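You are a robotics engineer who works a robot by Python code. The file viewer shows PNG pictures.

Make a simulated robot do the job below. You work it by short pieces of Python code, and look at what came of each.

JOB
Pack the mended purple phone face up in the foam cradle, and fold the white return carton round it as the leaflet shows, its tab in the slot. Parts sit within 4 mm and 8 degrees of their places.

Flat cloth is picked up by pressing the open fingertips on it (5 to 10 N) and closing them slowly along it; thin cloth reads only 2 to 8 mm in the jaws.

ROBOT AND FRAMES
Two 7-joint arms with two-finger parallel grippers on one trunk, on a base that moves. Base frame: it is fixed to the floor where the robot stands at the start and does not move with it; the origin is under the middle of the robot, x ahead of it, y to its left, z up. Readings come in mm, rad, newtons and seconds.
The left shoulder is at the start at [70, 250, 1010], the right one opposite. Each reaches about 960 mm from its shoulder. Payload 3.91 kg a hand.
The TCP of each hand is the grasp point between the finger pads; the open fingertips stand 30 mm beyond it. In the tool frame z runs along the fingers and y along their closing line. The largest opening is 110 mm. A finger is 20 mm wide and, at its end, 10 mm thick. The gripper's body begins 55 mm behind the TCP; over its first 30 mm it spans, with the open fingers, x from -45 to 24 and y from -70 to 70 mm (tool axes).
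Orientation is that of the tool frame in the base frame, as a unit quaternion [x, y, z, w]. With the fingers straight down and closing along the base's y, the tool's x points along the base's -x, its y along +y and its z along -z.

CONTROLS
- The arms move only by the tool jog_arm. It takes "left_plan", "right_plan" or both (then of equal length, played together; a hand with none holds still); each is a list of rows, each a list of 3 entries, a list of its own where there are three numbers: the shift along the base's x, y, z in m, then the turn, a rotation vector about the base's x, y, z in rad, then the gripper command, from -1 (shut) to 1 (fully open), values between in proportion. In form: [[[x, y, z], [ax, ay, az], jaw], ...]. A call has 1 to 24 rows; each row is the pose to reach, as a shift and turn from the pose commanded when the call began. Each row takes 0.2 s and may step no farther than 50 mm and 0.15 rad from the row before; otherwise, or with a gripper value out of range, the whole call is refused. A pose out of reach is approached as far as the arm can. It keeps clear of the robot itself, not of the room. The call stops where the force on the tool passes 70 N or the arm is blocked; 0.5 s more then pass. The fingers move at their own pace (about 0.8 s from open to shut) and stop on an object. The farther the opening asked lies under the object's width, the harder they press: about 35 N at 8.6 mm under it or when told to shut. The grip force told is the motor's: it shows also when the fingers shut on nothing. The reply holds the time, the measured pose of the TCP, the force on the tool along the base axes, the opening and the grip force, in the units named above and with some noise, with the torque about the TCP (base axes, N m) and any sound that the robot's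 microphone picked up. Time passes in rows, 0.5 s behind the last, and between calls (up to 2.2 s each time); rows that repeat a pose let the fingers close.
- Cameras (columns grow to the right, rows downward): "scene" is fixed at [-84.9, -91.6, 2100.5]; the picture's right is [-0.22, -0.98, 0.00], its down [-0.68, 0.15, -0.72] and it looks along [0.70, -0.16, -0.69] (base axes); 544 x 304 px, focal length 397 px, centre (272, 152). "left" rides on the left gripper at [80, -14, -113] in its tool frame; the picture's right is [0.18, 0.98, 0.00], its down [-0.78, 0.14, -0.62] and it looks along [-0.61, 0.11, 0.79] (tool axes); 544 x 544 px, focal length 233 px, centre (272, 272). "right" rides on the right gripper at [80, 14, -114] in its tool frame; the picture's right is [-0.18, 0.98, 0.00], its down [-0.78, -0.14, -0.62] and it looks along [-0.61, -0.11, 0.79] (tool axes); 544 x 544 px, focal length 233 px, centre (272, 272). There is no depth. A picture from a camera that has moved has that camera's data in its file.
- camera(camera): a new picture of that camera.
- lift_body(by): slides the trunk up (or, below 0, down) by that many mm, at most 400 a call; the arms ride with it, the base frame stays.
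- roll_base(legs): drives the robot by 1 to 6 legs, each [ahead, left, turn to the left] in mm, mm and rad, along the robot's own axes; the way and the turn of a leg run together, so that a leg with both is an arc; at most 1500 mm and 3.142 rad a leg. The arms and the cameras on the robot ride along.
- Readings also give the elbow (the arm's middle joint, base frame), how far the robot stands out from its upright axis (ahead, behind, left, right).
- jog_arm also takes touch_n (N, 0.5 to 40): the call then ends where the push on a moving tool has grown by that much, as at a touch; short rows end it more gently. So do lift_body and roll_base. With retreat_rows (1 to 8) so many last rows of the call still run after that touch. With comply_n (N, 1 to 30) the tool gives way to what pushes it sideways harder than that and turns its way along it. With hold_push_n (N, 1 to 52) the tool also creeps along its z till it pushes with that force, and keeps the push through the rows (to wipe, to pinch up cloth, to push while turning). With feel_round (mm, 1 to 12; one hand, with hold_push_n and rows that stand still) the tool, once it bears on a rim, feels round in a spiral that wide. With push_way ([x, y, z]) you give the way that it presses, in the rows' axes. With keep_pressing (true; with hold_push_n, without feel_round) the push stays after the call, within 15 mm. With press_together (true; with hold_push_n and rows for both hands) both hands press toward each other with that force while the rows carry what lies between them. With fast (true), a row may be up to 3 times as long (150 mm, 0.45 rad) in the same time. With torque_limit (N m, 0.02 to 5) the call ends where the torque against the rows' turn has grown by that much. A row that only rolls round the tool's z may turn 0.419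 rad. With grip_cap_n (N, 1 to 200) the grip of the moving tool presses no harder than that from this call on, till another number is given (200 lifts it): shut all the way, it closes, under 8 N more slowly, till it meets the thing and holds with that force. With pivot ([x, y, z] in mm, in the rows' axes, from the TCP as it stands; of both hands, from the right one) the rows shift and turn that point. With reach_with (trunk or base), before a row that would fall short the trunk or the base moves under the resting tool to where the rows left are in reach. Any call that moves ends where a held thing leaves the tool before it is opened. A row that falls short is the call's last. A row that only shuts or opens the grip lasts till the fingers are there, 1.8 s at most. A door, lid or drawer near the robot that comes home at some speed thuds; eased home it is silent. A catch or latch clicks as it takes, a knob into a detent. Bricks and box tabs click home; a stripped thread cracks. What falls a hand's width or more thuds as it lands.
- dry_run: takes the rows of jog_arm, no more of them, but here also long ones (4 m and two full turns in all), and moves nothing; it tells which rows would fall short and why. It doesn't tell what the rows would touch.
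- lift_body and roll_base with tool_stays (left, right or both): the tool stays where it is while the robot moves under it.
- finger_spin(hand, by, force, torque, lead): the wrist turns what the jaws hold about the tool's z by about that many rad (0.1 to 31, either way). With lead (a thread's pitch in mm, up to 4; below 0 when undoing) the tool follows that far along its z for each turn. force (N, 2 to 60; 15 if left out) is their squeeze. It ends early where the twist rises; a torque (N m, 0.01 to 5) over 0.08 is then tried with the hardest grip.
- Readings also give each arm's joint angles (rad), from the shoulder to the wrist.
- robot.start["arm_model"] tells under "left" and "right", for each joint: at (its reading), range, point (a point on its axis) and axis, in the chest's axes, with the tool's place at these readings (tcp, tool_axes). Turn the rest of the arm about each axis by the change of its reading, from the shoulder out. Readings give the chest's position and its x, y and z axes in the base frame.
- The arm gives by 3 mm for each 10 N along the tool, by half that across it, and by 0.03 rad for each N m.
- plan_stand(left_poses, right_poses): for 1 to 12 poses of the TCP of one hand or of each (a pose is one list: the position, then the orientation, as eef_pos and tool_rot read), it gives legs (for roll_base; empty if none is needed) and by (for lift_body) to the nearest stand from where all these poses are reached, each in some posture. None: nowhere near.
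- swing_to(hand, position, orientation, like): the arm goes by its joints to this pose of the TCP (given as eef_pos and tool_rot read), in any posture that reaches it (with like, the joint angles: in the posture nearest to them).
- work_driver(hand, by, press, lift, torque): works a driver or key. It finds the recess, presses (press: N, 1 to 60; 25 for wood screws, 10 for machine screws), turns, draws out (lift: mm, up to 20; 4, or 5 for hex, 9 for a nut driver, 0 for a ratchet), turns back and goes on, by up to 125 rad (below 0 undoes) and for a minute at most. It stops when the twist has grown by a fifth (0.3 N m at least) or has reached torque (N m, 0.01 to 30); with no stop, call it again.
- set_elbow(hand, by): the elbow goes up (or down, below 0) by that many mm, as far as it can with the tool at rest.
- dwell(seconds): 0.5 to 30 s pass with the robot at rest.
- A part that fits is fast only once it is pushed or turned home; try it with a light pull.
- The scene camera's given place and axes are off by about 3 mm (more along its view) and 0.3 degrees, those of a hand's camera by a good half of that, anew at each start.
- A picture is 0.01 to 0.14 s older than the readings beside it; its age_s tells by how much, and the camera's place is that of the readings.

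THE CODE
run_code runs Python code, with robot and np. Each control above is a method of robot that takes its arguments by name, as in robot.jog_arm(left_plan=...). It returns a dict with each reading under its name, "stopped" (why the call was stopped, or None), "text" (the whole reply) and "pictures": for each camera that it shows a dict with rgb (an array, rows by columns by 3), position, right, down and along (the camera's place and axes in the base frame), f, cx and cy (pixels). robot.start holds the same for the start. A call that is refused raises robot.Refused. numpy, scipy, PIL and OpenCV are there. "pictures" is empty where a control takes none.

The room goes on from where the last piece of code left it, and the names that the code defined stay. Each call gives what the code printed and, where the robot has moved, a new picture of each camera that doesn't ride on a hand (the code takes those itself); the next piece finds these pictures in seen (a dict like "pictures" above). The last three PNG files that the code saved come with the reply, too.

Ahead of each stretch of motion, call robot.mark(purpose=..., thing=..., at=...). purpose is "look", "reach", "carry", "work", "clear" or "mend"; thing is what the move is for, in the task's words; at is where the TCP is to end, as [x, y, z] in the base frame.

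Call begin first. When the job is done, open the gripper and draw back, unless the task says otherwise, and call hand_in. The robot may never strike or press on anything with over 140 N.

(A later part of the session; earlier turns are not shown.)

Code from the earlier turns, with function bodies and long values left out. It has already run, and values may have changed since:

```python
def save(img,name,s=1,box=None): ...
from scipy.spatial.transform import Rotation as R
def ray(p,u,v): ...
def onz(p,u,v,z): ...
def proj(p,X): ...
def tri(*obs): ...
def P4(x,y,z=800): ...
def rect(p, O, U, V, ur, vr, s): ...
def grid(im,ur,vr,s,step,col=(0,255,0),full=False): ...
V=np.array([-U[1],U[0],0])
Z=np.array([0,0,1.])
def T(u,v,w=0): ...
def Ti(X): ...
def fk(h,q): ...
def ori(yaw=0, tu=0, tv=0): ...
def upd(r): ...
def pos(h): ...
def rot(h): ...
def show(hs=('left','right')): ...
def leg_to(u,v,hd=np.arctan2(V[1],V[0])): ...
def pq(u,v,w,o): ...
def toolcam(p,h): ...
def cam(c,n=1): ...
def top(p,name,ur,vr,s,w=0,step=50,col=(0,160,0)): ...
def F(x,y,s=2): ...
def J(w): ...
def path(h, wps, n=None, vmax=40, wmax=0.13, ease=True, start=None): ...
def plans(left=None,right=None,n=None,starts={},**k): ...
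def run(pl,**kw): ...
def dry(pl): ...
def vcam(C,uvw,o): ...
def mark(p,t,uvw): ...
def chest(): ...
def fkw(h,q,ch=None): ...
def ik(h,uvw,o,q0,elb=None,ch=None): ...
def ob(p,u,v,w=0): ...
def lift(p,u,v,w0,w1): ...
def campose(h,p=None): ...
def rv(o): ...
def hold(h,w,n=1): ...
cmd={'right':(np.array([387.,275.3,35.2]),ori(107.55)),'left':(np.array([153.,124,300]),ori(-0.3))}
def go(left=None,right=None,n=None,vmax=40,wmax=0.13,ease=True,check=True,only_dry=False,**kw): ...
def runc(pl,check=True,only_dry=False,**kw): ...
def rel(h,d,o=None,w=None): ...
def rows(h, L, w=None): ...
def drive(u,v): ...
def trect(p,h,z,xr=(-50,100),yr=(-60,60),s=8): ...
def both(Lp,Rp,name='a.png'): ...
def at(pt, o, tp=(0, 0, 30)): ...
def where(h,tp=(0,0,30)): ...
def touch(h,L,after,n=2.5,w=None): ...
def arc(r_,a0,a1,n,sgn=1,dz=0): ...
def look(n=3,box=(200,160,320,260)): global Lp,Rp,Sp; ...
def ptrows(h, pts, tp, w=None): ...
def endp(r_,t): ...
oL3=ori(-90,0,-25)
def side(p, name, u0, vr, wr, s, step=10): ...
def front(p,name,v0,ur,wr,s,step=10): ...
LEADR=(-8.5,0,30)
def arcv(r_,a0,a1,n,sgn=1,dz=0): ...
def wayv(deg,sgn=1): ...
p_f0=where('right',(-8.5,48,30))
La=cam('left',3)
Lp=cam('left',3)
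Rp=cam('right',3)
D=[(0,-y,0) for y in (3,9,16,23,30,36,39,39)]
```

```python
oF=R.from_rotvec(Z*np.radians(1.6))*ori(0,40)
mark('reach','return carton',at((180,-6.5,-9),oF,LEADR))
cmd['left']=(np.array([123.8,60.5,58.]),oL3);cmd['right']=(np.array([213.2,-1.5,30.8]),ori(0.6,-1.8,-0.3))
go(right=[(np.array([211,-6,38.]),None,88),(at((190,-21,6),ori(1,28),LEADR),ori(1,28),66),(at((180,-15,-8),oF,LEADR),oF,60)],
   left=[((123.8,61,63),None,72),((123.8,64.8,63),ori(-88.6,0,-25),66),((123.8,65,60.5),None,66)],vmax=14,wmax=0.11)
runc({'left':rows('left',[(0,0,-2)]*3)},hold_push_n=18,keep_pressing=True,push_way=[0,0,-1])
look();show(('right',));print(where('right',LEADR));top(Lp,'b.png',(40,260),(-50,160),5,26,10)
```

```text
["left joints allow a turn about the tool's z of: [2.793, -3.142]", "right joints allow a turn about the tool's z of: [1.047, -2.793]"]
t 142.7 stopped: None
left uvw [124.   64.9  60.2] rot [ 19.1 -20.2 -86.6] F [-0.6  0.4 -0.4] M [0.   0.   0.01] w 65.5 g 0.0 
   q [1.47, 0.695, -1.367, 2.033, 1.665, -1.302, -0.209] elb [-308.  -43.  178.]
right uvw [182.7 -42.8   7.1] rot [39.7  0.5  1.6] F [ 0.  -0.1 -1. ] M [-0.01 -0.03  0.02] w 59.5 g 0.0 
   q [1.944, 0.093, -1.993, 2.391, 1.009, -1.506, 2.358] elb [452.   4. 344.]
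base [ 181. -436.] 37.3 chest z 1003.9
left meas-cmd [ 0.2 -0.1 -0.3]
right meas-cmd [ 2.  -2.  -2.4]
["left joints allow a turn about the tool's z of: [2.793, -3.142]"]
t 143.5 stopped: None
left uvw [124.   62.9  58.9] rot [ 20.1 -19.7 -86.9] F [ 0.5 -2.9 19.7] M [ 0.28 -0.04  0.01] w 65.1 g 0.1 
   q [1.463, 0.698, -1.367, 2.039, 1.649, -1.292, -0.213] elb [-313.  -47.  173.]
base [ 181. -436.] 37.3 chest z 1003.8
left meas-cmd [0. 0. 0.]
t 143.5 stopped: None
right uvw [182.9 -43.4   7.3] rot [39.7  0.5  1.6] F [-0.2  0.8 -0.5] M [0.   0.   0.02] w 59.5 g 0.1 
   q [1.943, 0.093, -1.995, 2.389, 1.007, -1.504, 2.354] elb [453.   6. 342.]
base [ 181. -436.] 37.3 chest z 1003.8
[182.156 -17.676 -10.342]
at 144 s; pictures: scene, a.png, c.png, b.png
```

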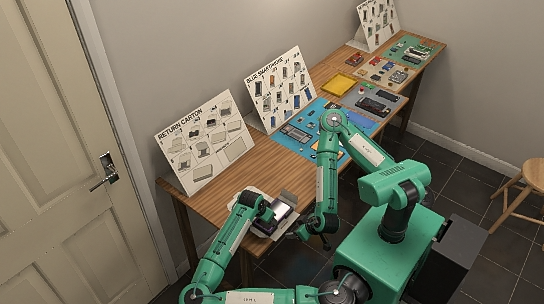

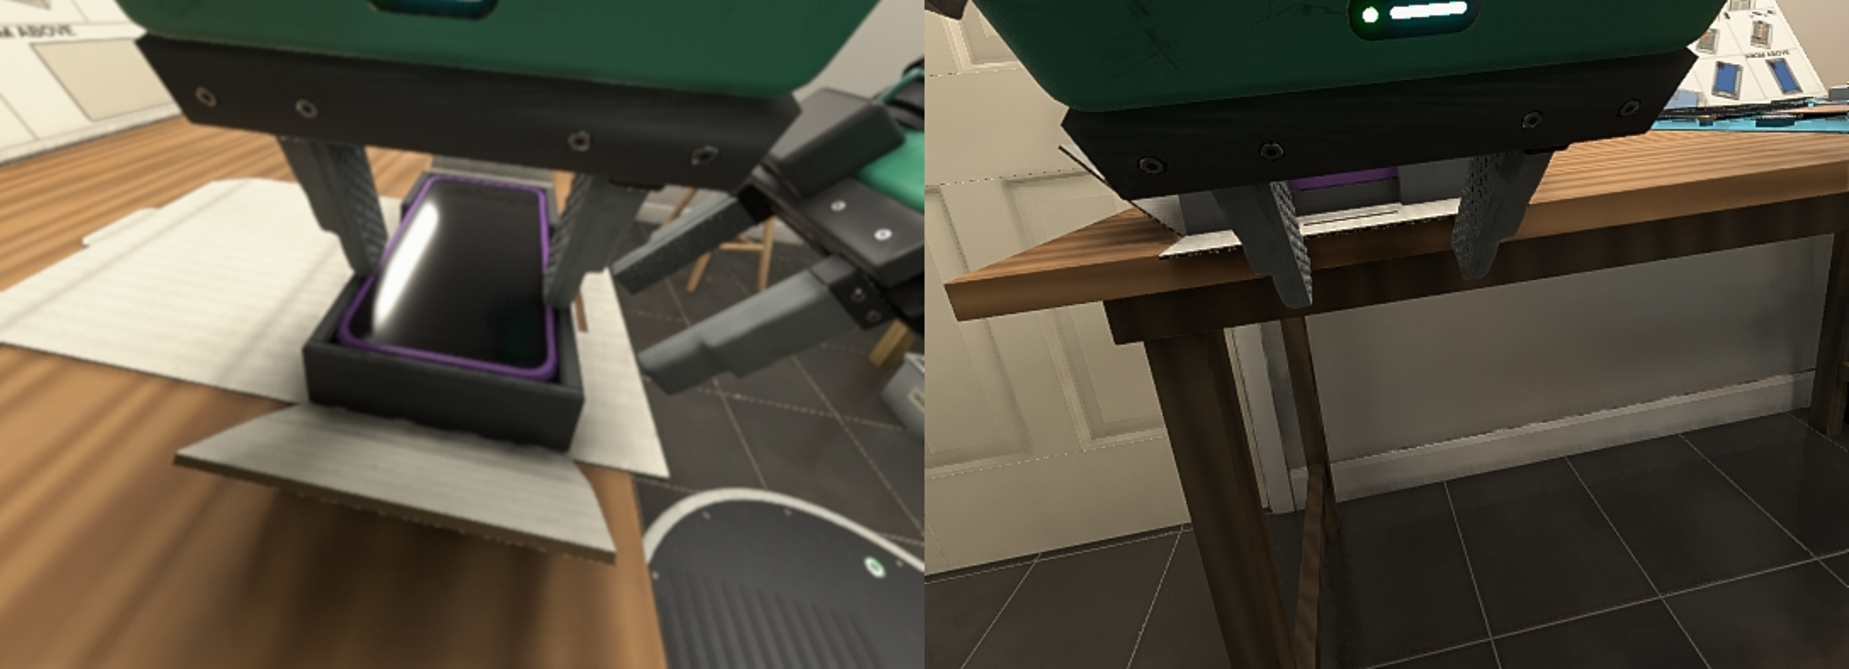

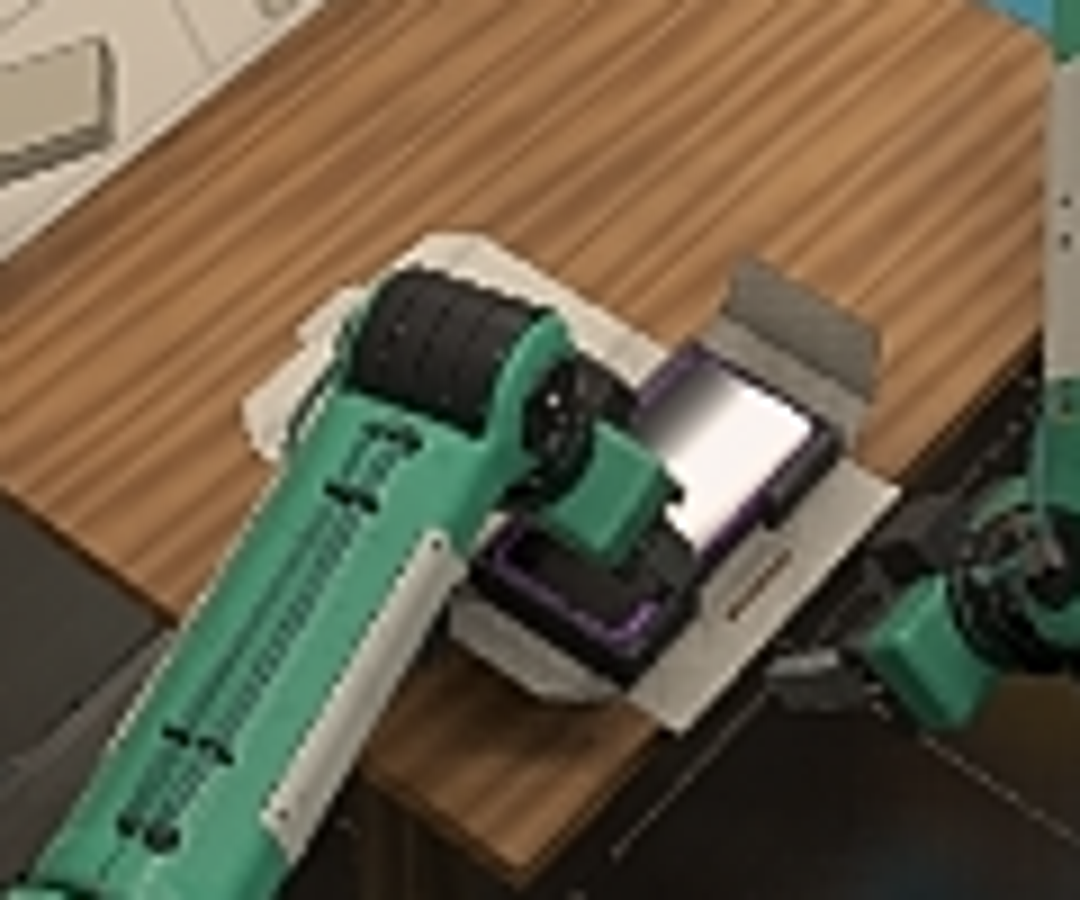

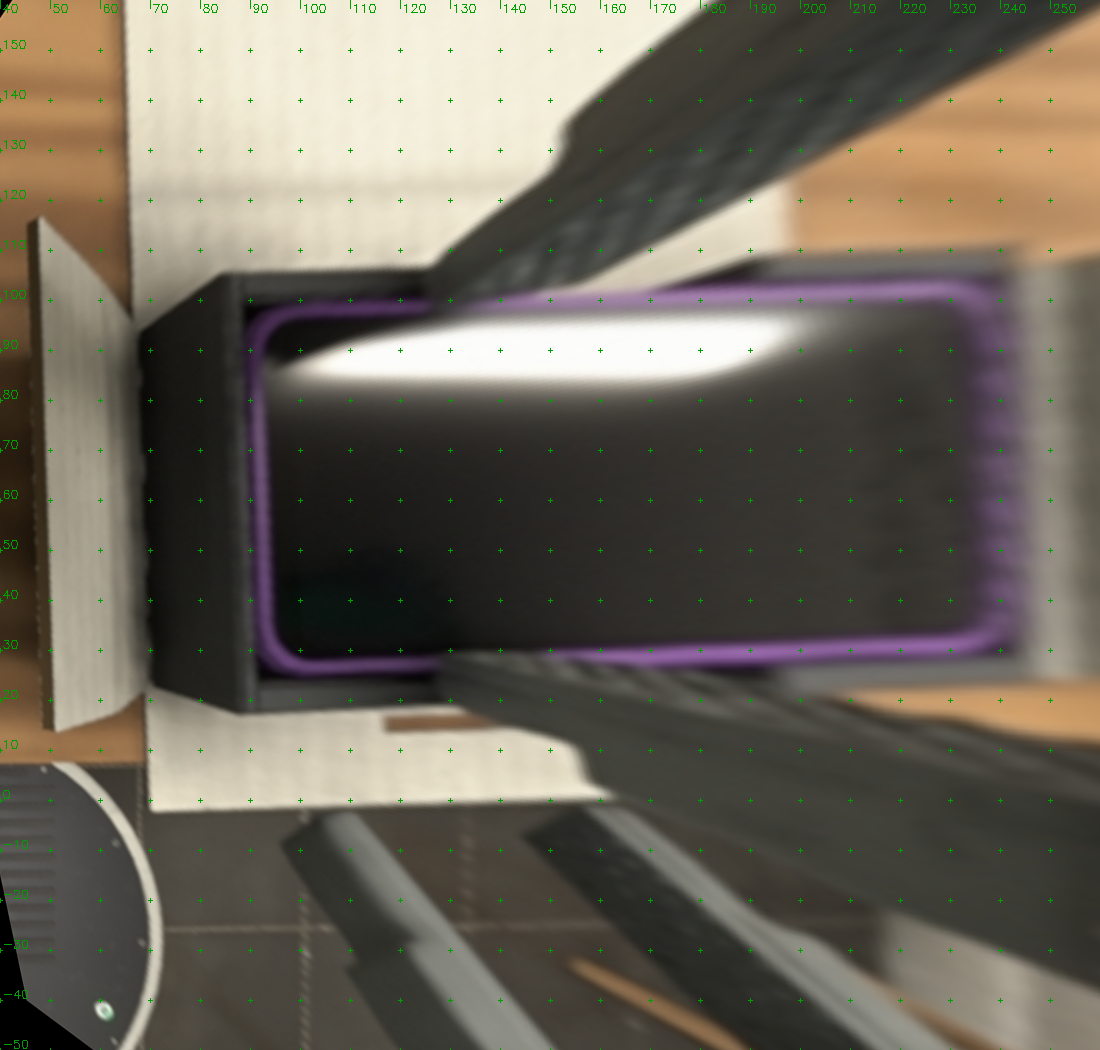

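```python
mark('work','return carton',at((180,19.5,21),oF,LEADR))
runc({'right':ptrows('right',[(180,v,w) for v,w in [(-9,-8),(-5.8,-4),(-4.5,2),(-2,8.5),(2.5,14),(7.5,18),(12.5,20.5),(17,21),(19.3,21)]],LEADR)},touch_n=12)
look();show(('left',));print(where('right',LEADR))
```

```text
["right joints allow a turn about the tool's z of: [1.222, -3.665]"]
t 146.1 stopped: None
right uvw [180.   -8.8  37.7] rot [39.7  0.4  1.8] F [ 0.1 -4.3 -0.2] M [-0.06 -0.03  0.14] w 59.7 g 0.1 
   q [1.998, 0.169, -1.957, 2.33, 1.07, -1.438, 2.211] elb [483.  -3. 361.]
base [ 181. -436.] 37.3 chest z 1003.0
right meas-cmd [-0.8 -2.3 -0.8]
t 146.1 stopped: None
left uvw [124.2  63.1  58.9] rot [ 20.2 -19.9 -86.9] F [-0.2 -2.2 18.6] M [ 0.15 -0.07 -0.25] w 64.8 g 0.1 
   q [1.463, 0.698, -1.365, 2.037, 1.651, -1.293, -0.215] elb [-310.  -46.  175.]
base [ 181. -436.] 37.3 chest z 1003.0
[179.221  16.858  20.029]
at 146 s; pictures: scene, a.png, c.png
```

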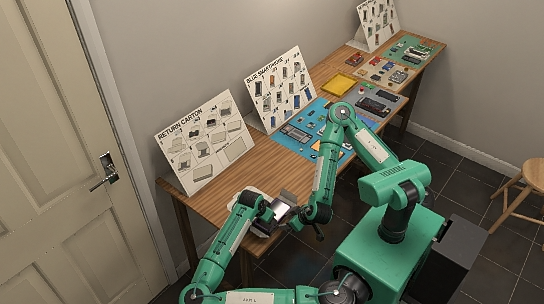

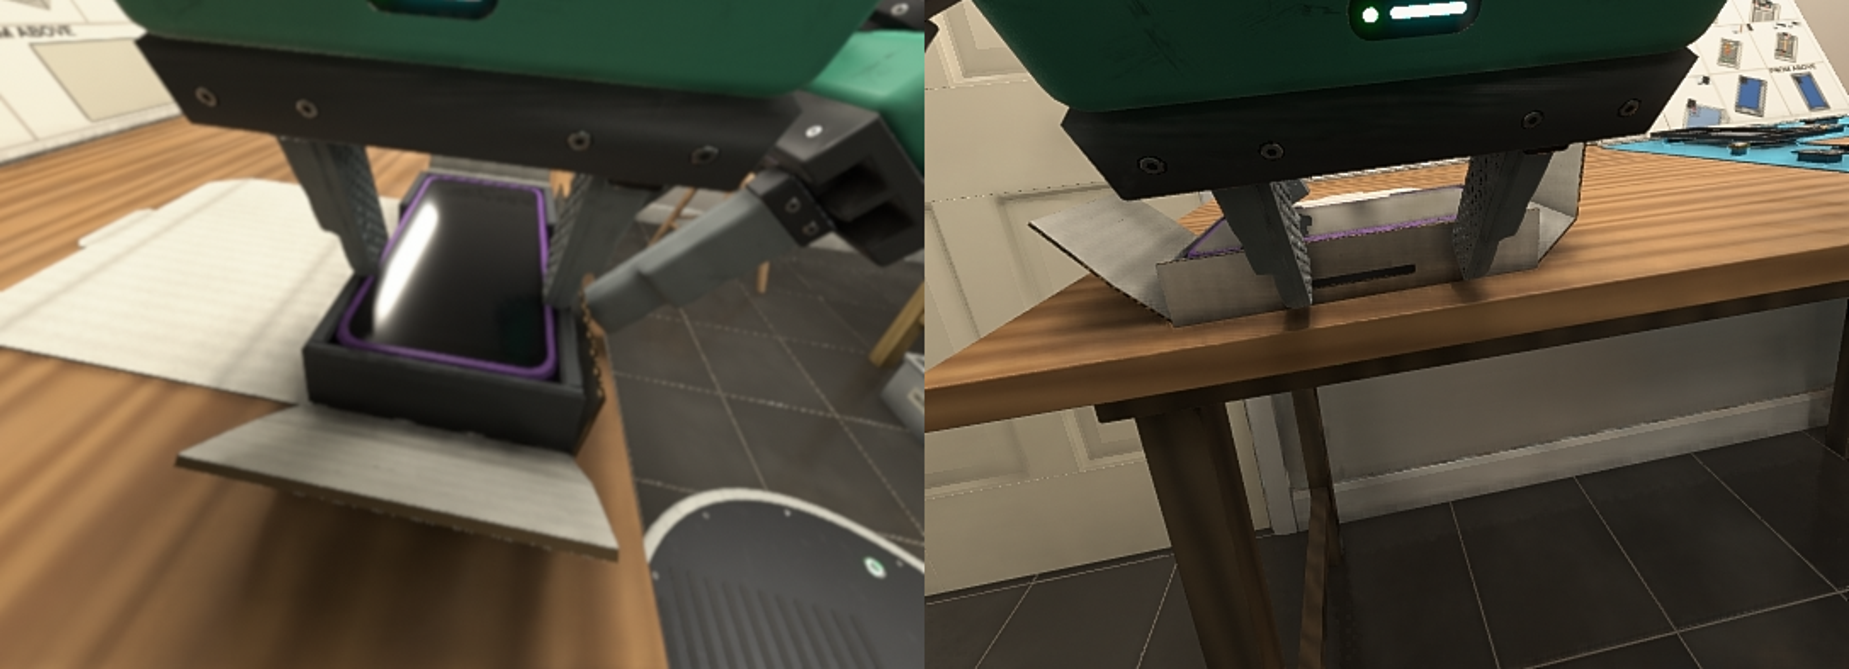

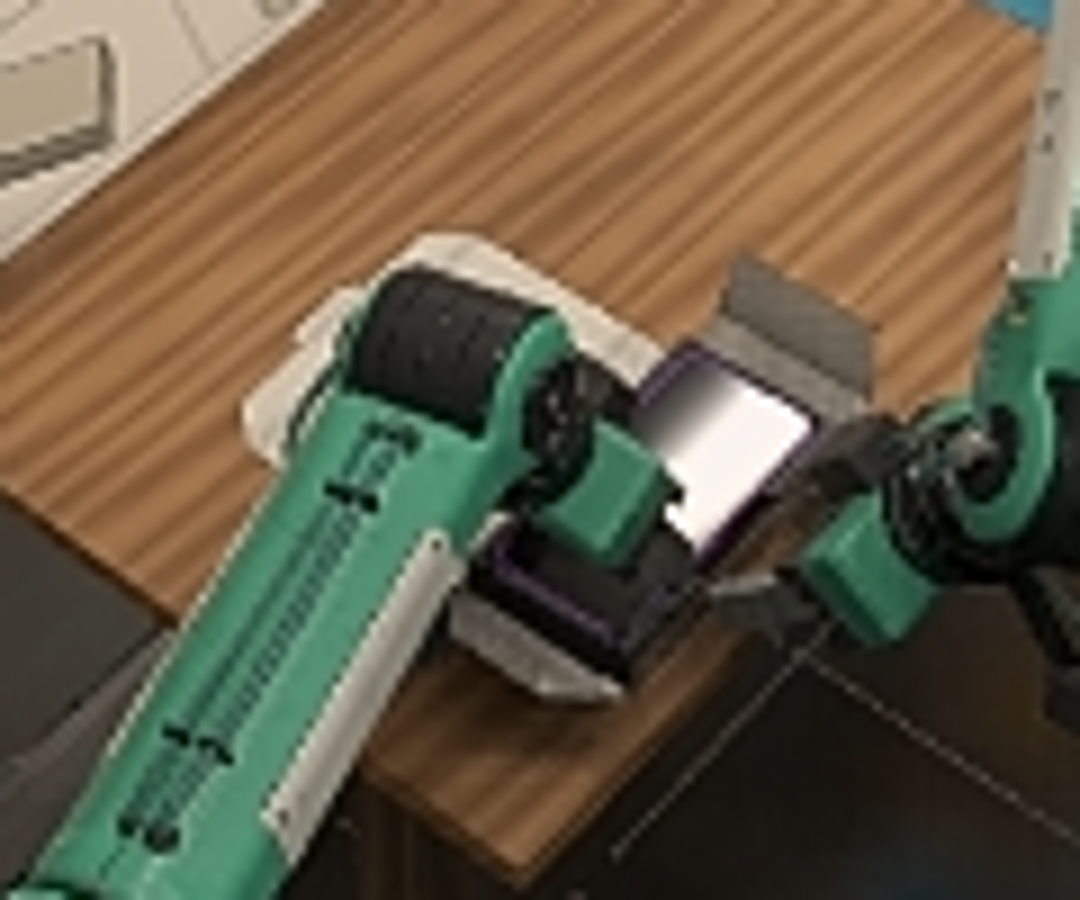

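```python
runc({'right':rows('right',[(0,1.3,0),(0,2.6,0)])})
oT=ori(1.6)
mark('reach','return carton',(163,268,30))
go(right=[(at((190,0,30),ori(1.6,36),LEADR),ori(1.6,36),60),((222,30,112),ori(1.6,12),56),((222,170,112),oT,56),((180,262,70),oT,56),((163,271,38),oT,56)],vmax=30,wmax=0.11)
look();show(('left',));top(Rp,'b.png',(80,250),(190,310),8,1,10);print(where('right',LEADR),Ti(Rp['position']))
```

```text
["right joints allow a turn about the tool's z of: [1.222, -3.665]"]
t 146.8 stopped: None
right uvw [180.8  -7.1  38.8] rot [39.5  0.6  1.9] F [-0.1 -6.8 -0.3] M [-0.13  0.03  0.16] w 60.0 g 0.0 
   q [1.998, 0.175, -1.957, 2.327, 1.068, -1.433, 2.203] elb [485.  -2. 358.]
base [ 181. -436.] 37.3 chest z 1003.0
right meas-cmd [ 0.1 -3.2  0.3]
["right joints allow a turn about the tool's z of: [2.094, -3.84]"]
t 150.5 stopped: None
right uvw [162.7 270.8  38.7] rot [ 0.1 -0.1  1.8] F [ 0.8  0.8 -0.3] M [0.03 0.   0.  ] w 56.6 g 0.0 
   q [1.738, 0.073, -1.815, 1.035, 1.829, -1.461, 0.888] elb [445.  30. 263.]
base [ 181. -436.] 37.3 chest z 1003.8
right meas-cmd [-0.3 -0.2  0.7]
t 150.5 stopped: None
left uvw [124.6  62.8  58.9] rot [ 20.2 -19.8 -87. ] F [ 0.4 -2.6 17.4] M [ 0.48 -0.04 -0.06] w 64.6 g 0.0 
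   q [1.463, 0.698, -1.365, 2.04, 1.651, -1.295, -0.213] elb [-308.  -44.  172.]
base [ 181. -436.] 37.3 chest z 1003.8
[162.463 279.326   8.71 ] [150.534 189.665 153.5  ]
at 150 s; pictures: scene, a.png, c.png, b.png
```

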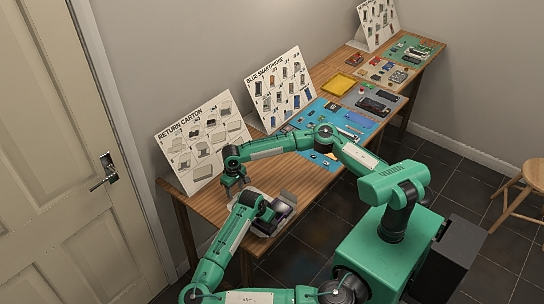

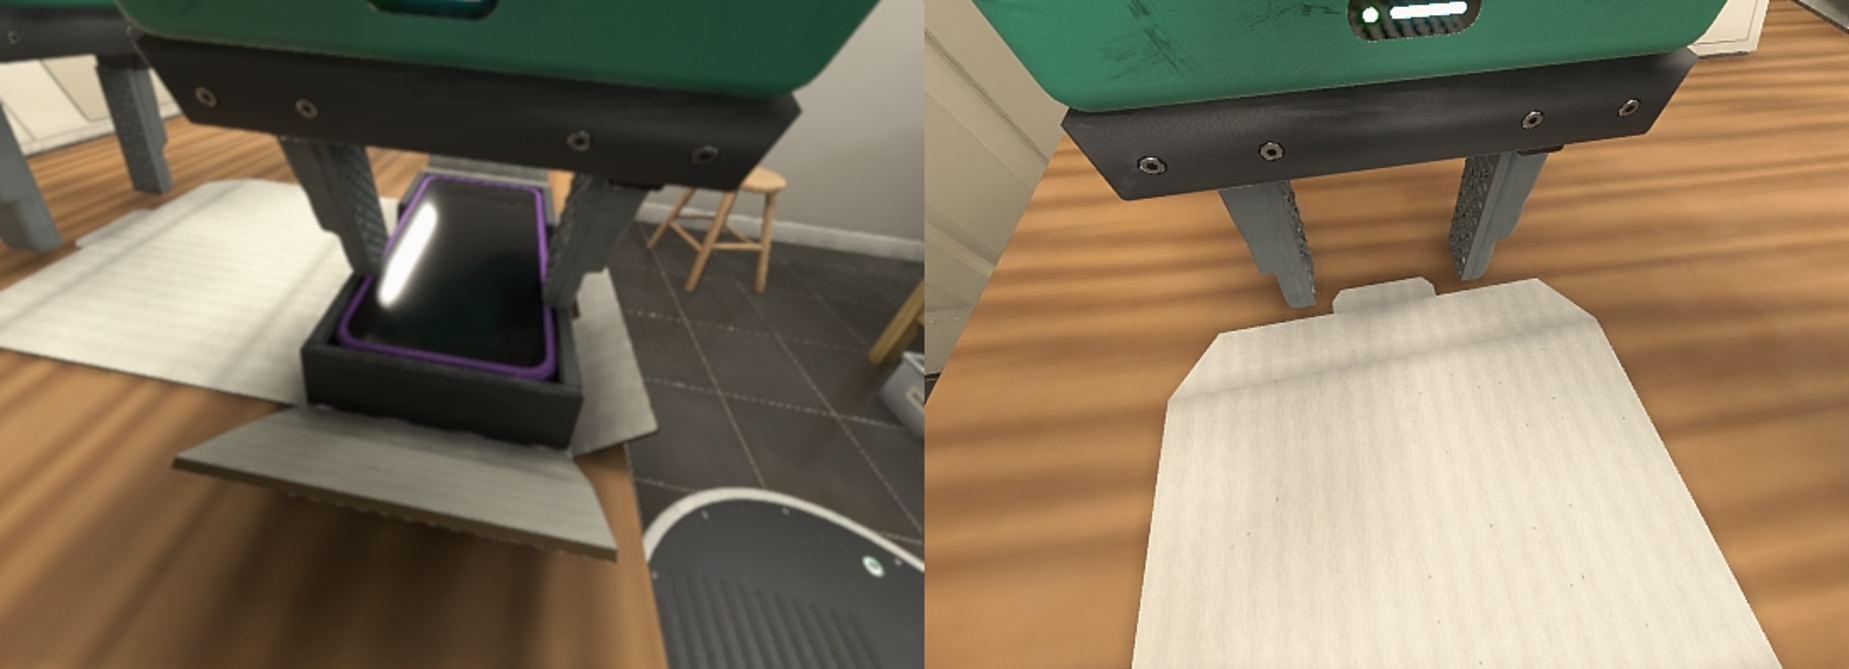

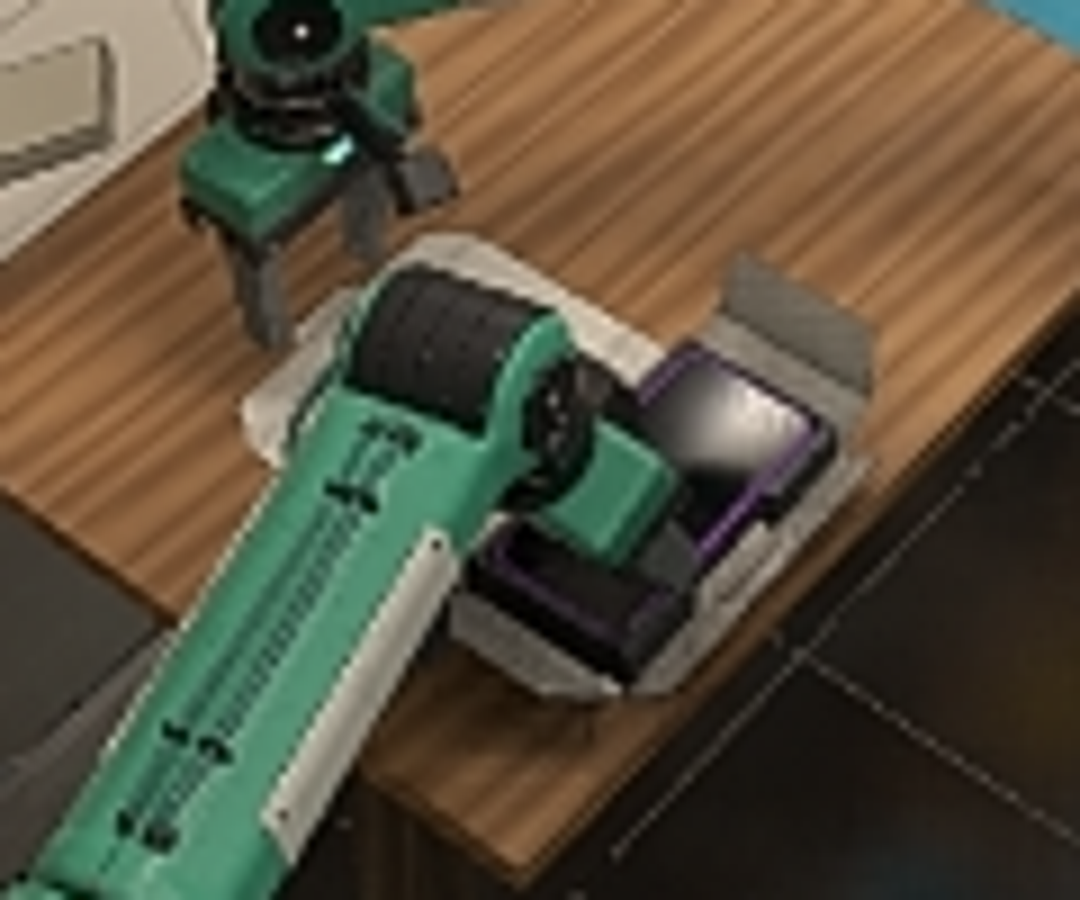

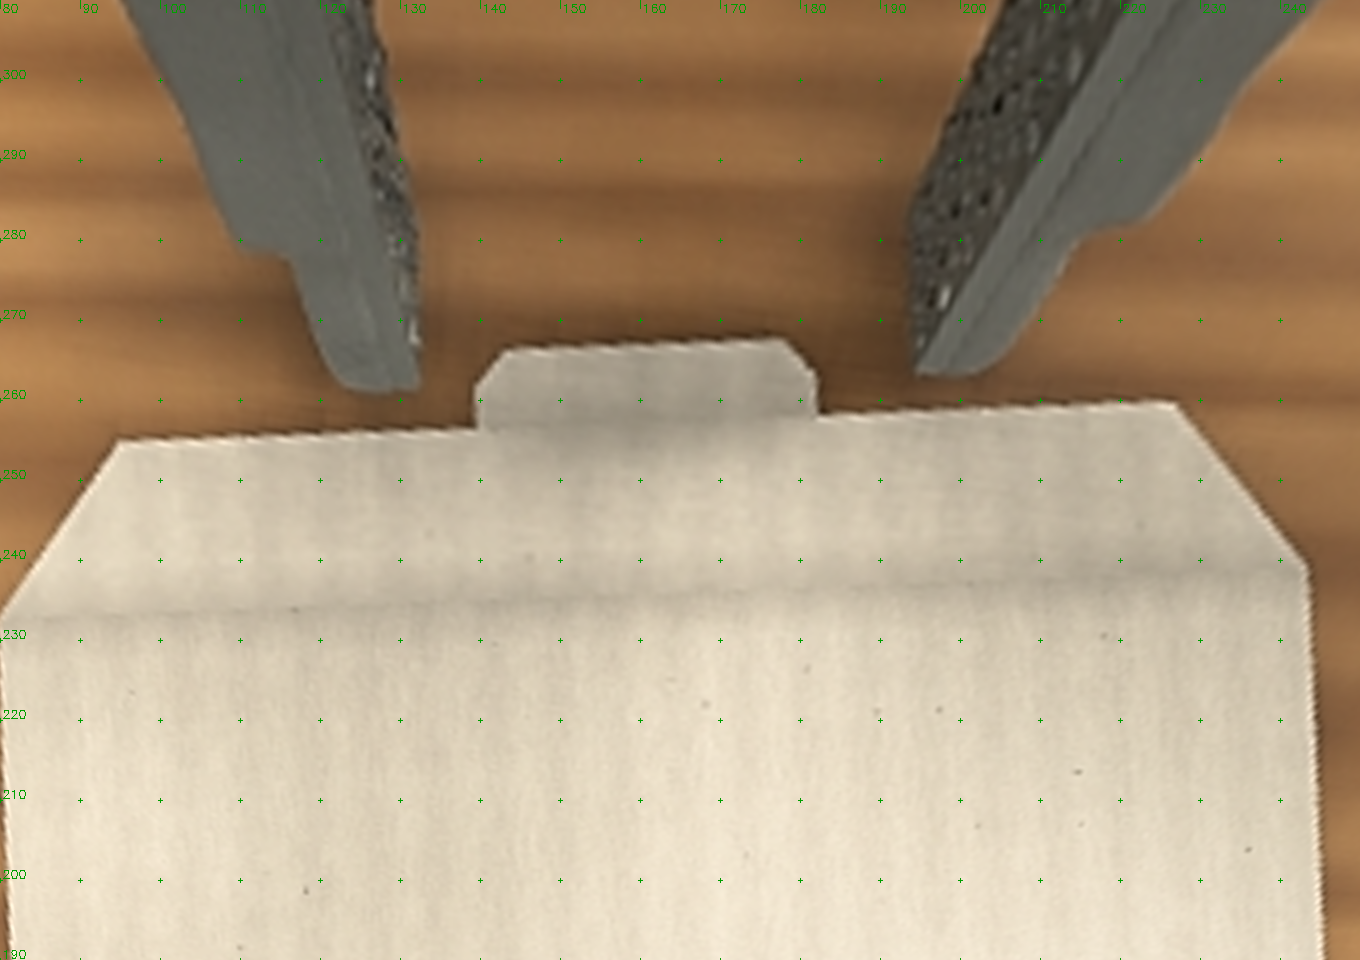

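```python
touch('right',[((-1.6,0,-z),(0,0,0.4)) for z in (3,5.5,7,8,9,10,11,12,13)],[(0,0,-2.0)])
Rq=cam('right',3);top(Rq,'b.png',(80,250),(190,310),8,1,10)
ok=Ti(pos('right'))[2]<31.0
if ok:
    runc({'right':rows('right',[((0,0,0),None,30)])},grip_cap_n=10)
    Rq=cam('right',3);top(Rq,'c.png',(80,250),(190,310),8,1,10)
```

```text
["right joints allow a turn about the tool's z of: [2.094, -3.84]", 'a touch in row 6; it went on from row 10']
t 152.6 stopped: None
right uvw [160.8 268.8  29. ] rot [0.  0.  1.7] F [-0.2  1.5  5.1] M [-0.02  0.08  0.  ] w 56.9 g 0.0 
   q [1.726, 0.073, -1.813, 1.04, 1.819, -1.449, 0.894] elb [445.  31. 262.]
base [ 181. -436.] 37.3 chest z 1003.9
tip [160.8 268.8  -1. ]
["right joints allow a turn about the tool's z of: [2.094, -3.84]"]
t 154.2 stopped: None
right uvw [160.7 268.4  29. ] rot [-0.1  0.   1.8] F [-1.7 -0.6  5.7] M [ 0.03  0.01 -0.02] w 41.4 g 7.5 
   q [1.724, 0.073, -1.812, 1.038, 1.819, -1.452, 0.892] elb [444.  30. 262.]
base [ 181. -436.] 37.3 chest z 1003.7
right meas-cmd [-0.2 -0.1  1.5]
at 154 s; pictures: scene, b.png, c.png
```

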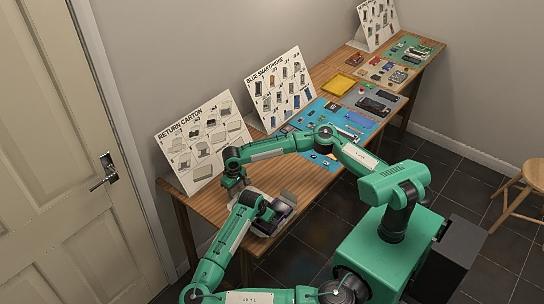

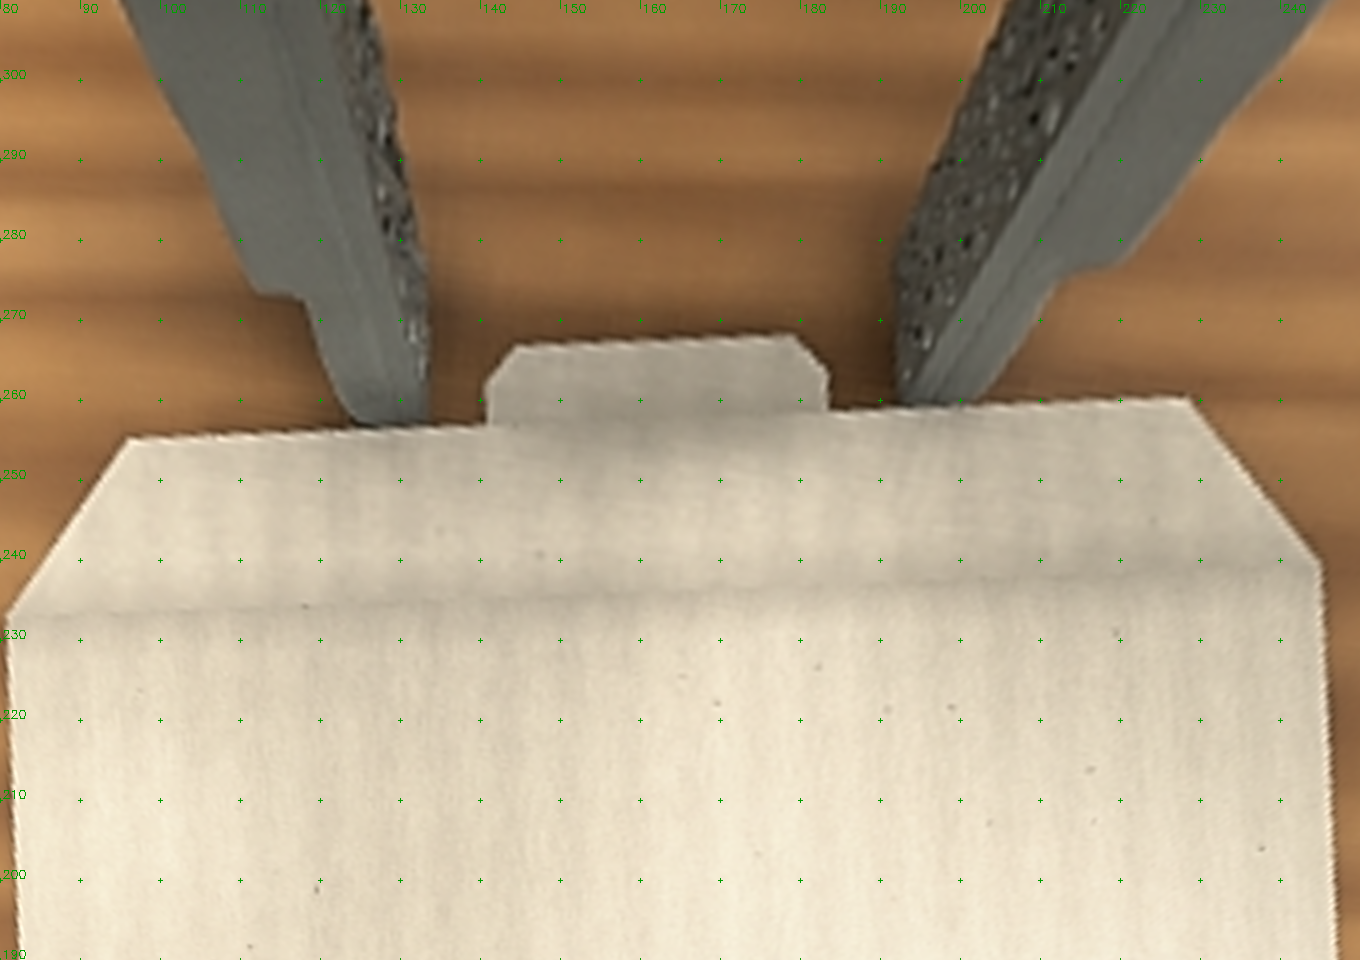

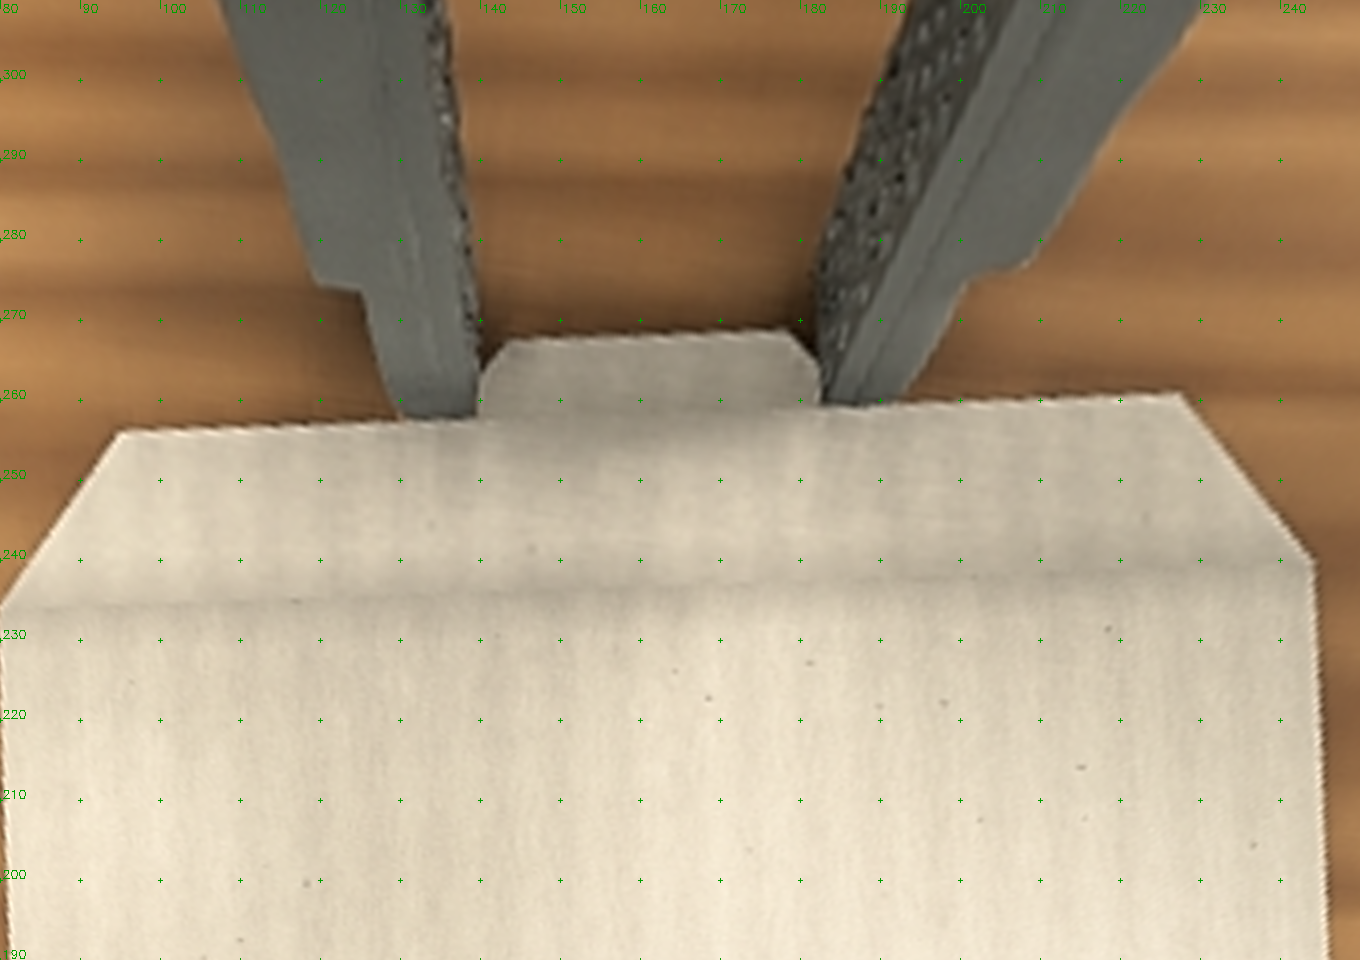

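```python
ca=np.radians(2.2);cv_=np.array([-np.sin(ca),np.cos(ca),0]);cu_=np.array([np.cos(ca),np.sin(ca),0]);cz_=np.array([0,0,1.])
def lidp(t):
    r_=149-np.interp(t,[0,5,10,20,30,43,60,75,85],[0,0.5,0.9,1.6,2.6,4,5.5,7,8]);t=np.radians(t)
    return cv_*(r_*np.cos(t)-149)+cz_*(r_*np.sin(t)+1.2)
mark('work','return carton',cmd['right'][0]+lidp(78))
base_tab=cmd['right'][0].copy()
runc({'right':rows('right',[lidp(t) for t in (1.5,5,10,16,22,28,34,40,46,52,58,64,70,75,78)])})
look();show(('left',))
```

```text
["right joints allow a turn about the tool's z of: [2.269, -4.189]"]
t 157.6 stopped: None
right uvw [166.3 150.6 167.8] rot [0.2 0.2 1.9] F [-2.7  1.3  1.8] M [0.05 0.01 0.08] w 41.4 g 6.7 
   q [1.958, 0.23, -1.696, 1.47, 1.944, -1.574, 1.175] elb [504.  -3. 349.]
base [ 181. -436.] 37.3 chest z 1003.3
right meas-cmd [0.8 1.5 0.5]
t 157.6 stopped: None
left uvw [123.8  63.3  59.2] rot [ 20.2 -19.9 -87.4] F [ 1.7 -4.8 18.6] M [ 0.52 -0.15 -0.03] w 64.5 g 0.1 
   q [1.463, 0.698, -1.363, 2.04, 1.653, -1.293, -0.216] elb [-306.  -42.  172.]
base [ 181. -436.] 37.3 chest z 1003.3
at 158 s; pictures: scene, a.png, c.png
```

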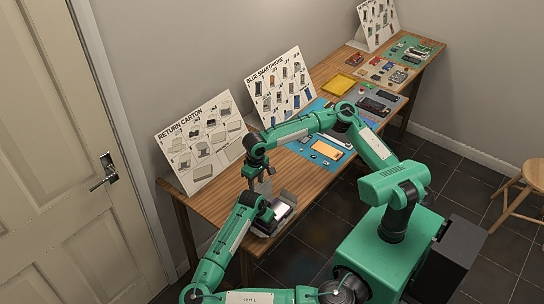

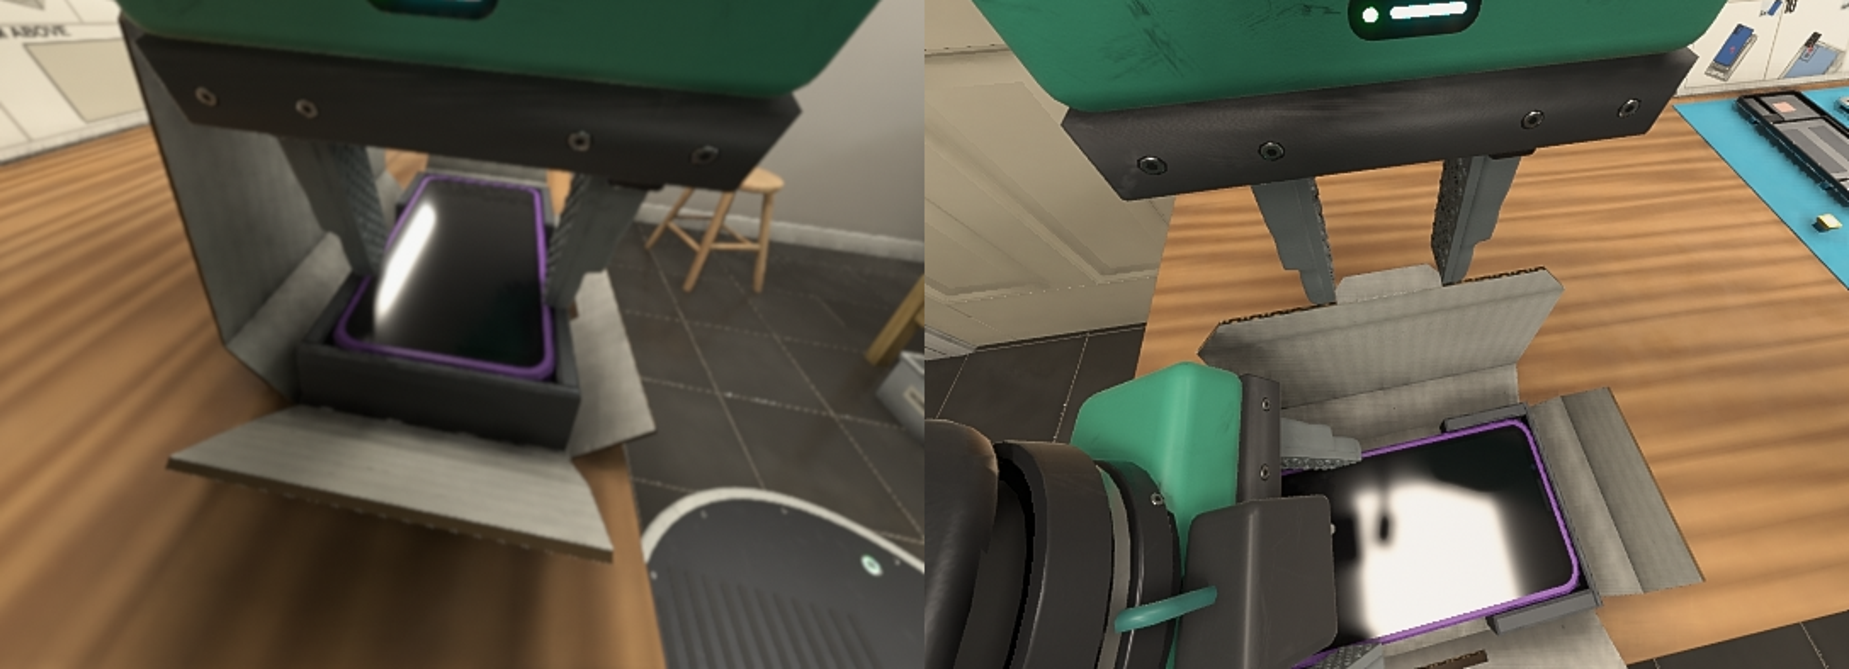

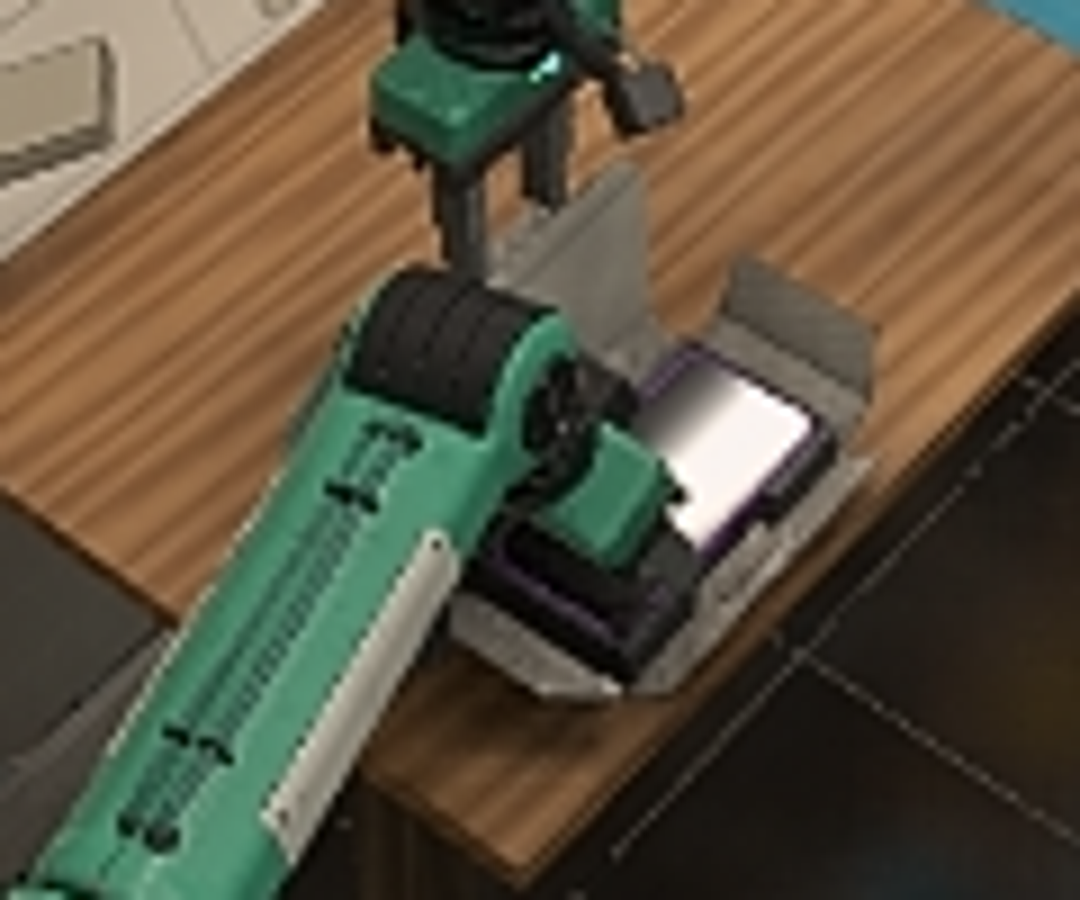

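```python
mark('clear','return carton',(290,90,65))
runc({'right':rows('right',[((0,0,0),None,52)])},grip_cap_n=30)
oS=ori(92.2,0,20)
mark('reach','return carton',at((284,88,37),oS,LEADR))
go(right=[((170,175,180),ori(6),52),((265,135,160),ori(60,0,8),30),(at((287,90,75),oS,LEADR),ori(88,0,18),16),(at((284,88,37),oS,LEADR),oS,16)],vmax=25,wmax=0.13)
look();show(('left',));top(Rp,'b.png',(60,330),(-20,280),4,1,20);print(where('right',LEADR),Ti(Rp['position']))
```

```text
["right joints allow a turn about the tool's z of: [2.269, -4.189]"]
t 159.0 stopped: None
right uvw [166.4 151.4 167.1] rot [ 0.1 -0.1  2.1] F [ 0.2 -0.7 -0.5] M [0.03 0.02 0.  ] w 52.3 g 0.1 
   q [1.957, 0.229, -1.696, 1.464, 1.944, -1.578, 1.171] elb [505.  -2. 350.]
base [ 181. -436.] 37.3 chest z 1003.3
right meas-cmd [ 0.9  2.3 -0.2]
["right joints allow a turn about the tool's z of: [3.491, -2.443]"]
t 162.7 stopped: None
right uvw [304.4  90.8  61.6] rot [16.2 15.6 91. ] F [ 0.3 -0.2 -0.2] M [-0.01  0.01  0.02] w 16.2 g 0.0 
   q [1.616, 0.785, -1.524, 1.967, 1.765, -1.307, -0.442] elb [704. -73. 216.]
base [ 181. -436.] 37.3 chest z 1003.9
right meas-cmd [ 2.2  2.4 -0.7]
t 162.7 stopped: None
left uvw [125.9  61.6  58.3] rot [ 20.  -20.  -87.3] F [ 0.5 -4.4 19.3] M [ 0.18 -0.09 -0.21] w 64.6 g 0.1 
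   q [1.463, 0.698, -1.365, 2.039, 1.651, -1.295, -0.215] elb [-306.  -42.  172.]
base [ 181. -436.] 37.3 chest z 1003.9
[286.091  90.466  36.375] [419.646  77.225 142.5  ]
at 163 s; pictures: scene, a.png, c.png, b.png
```

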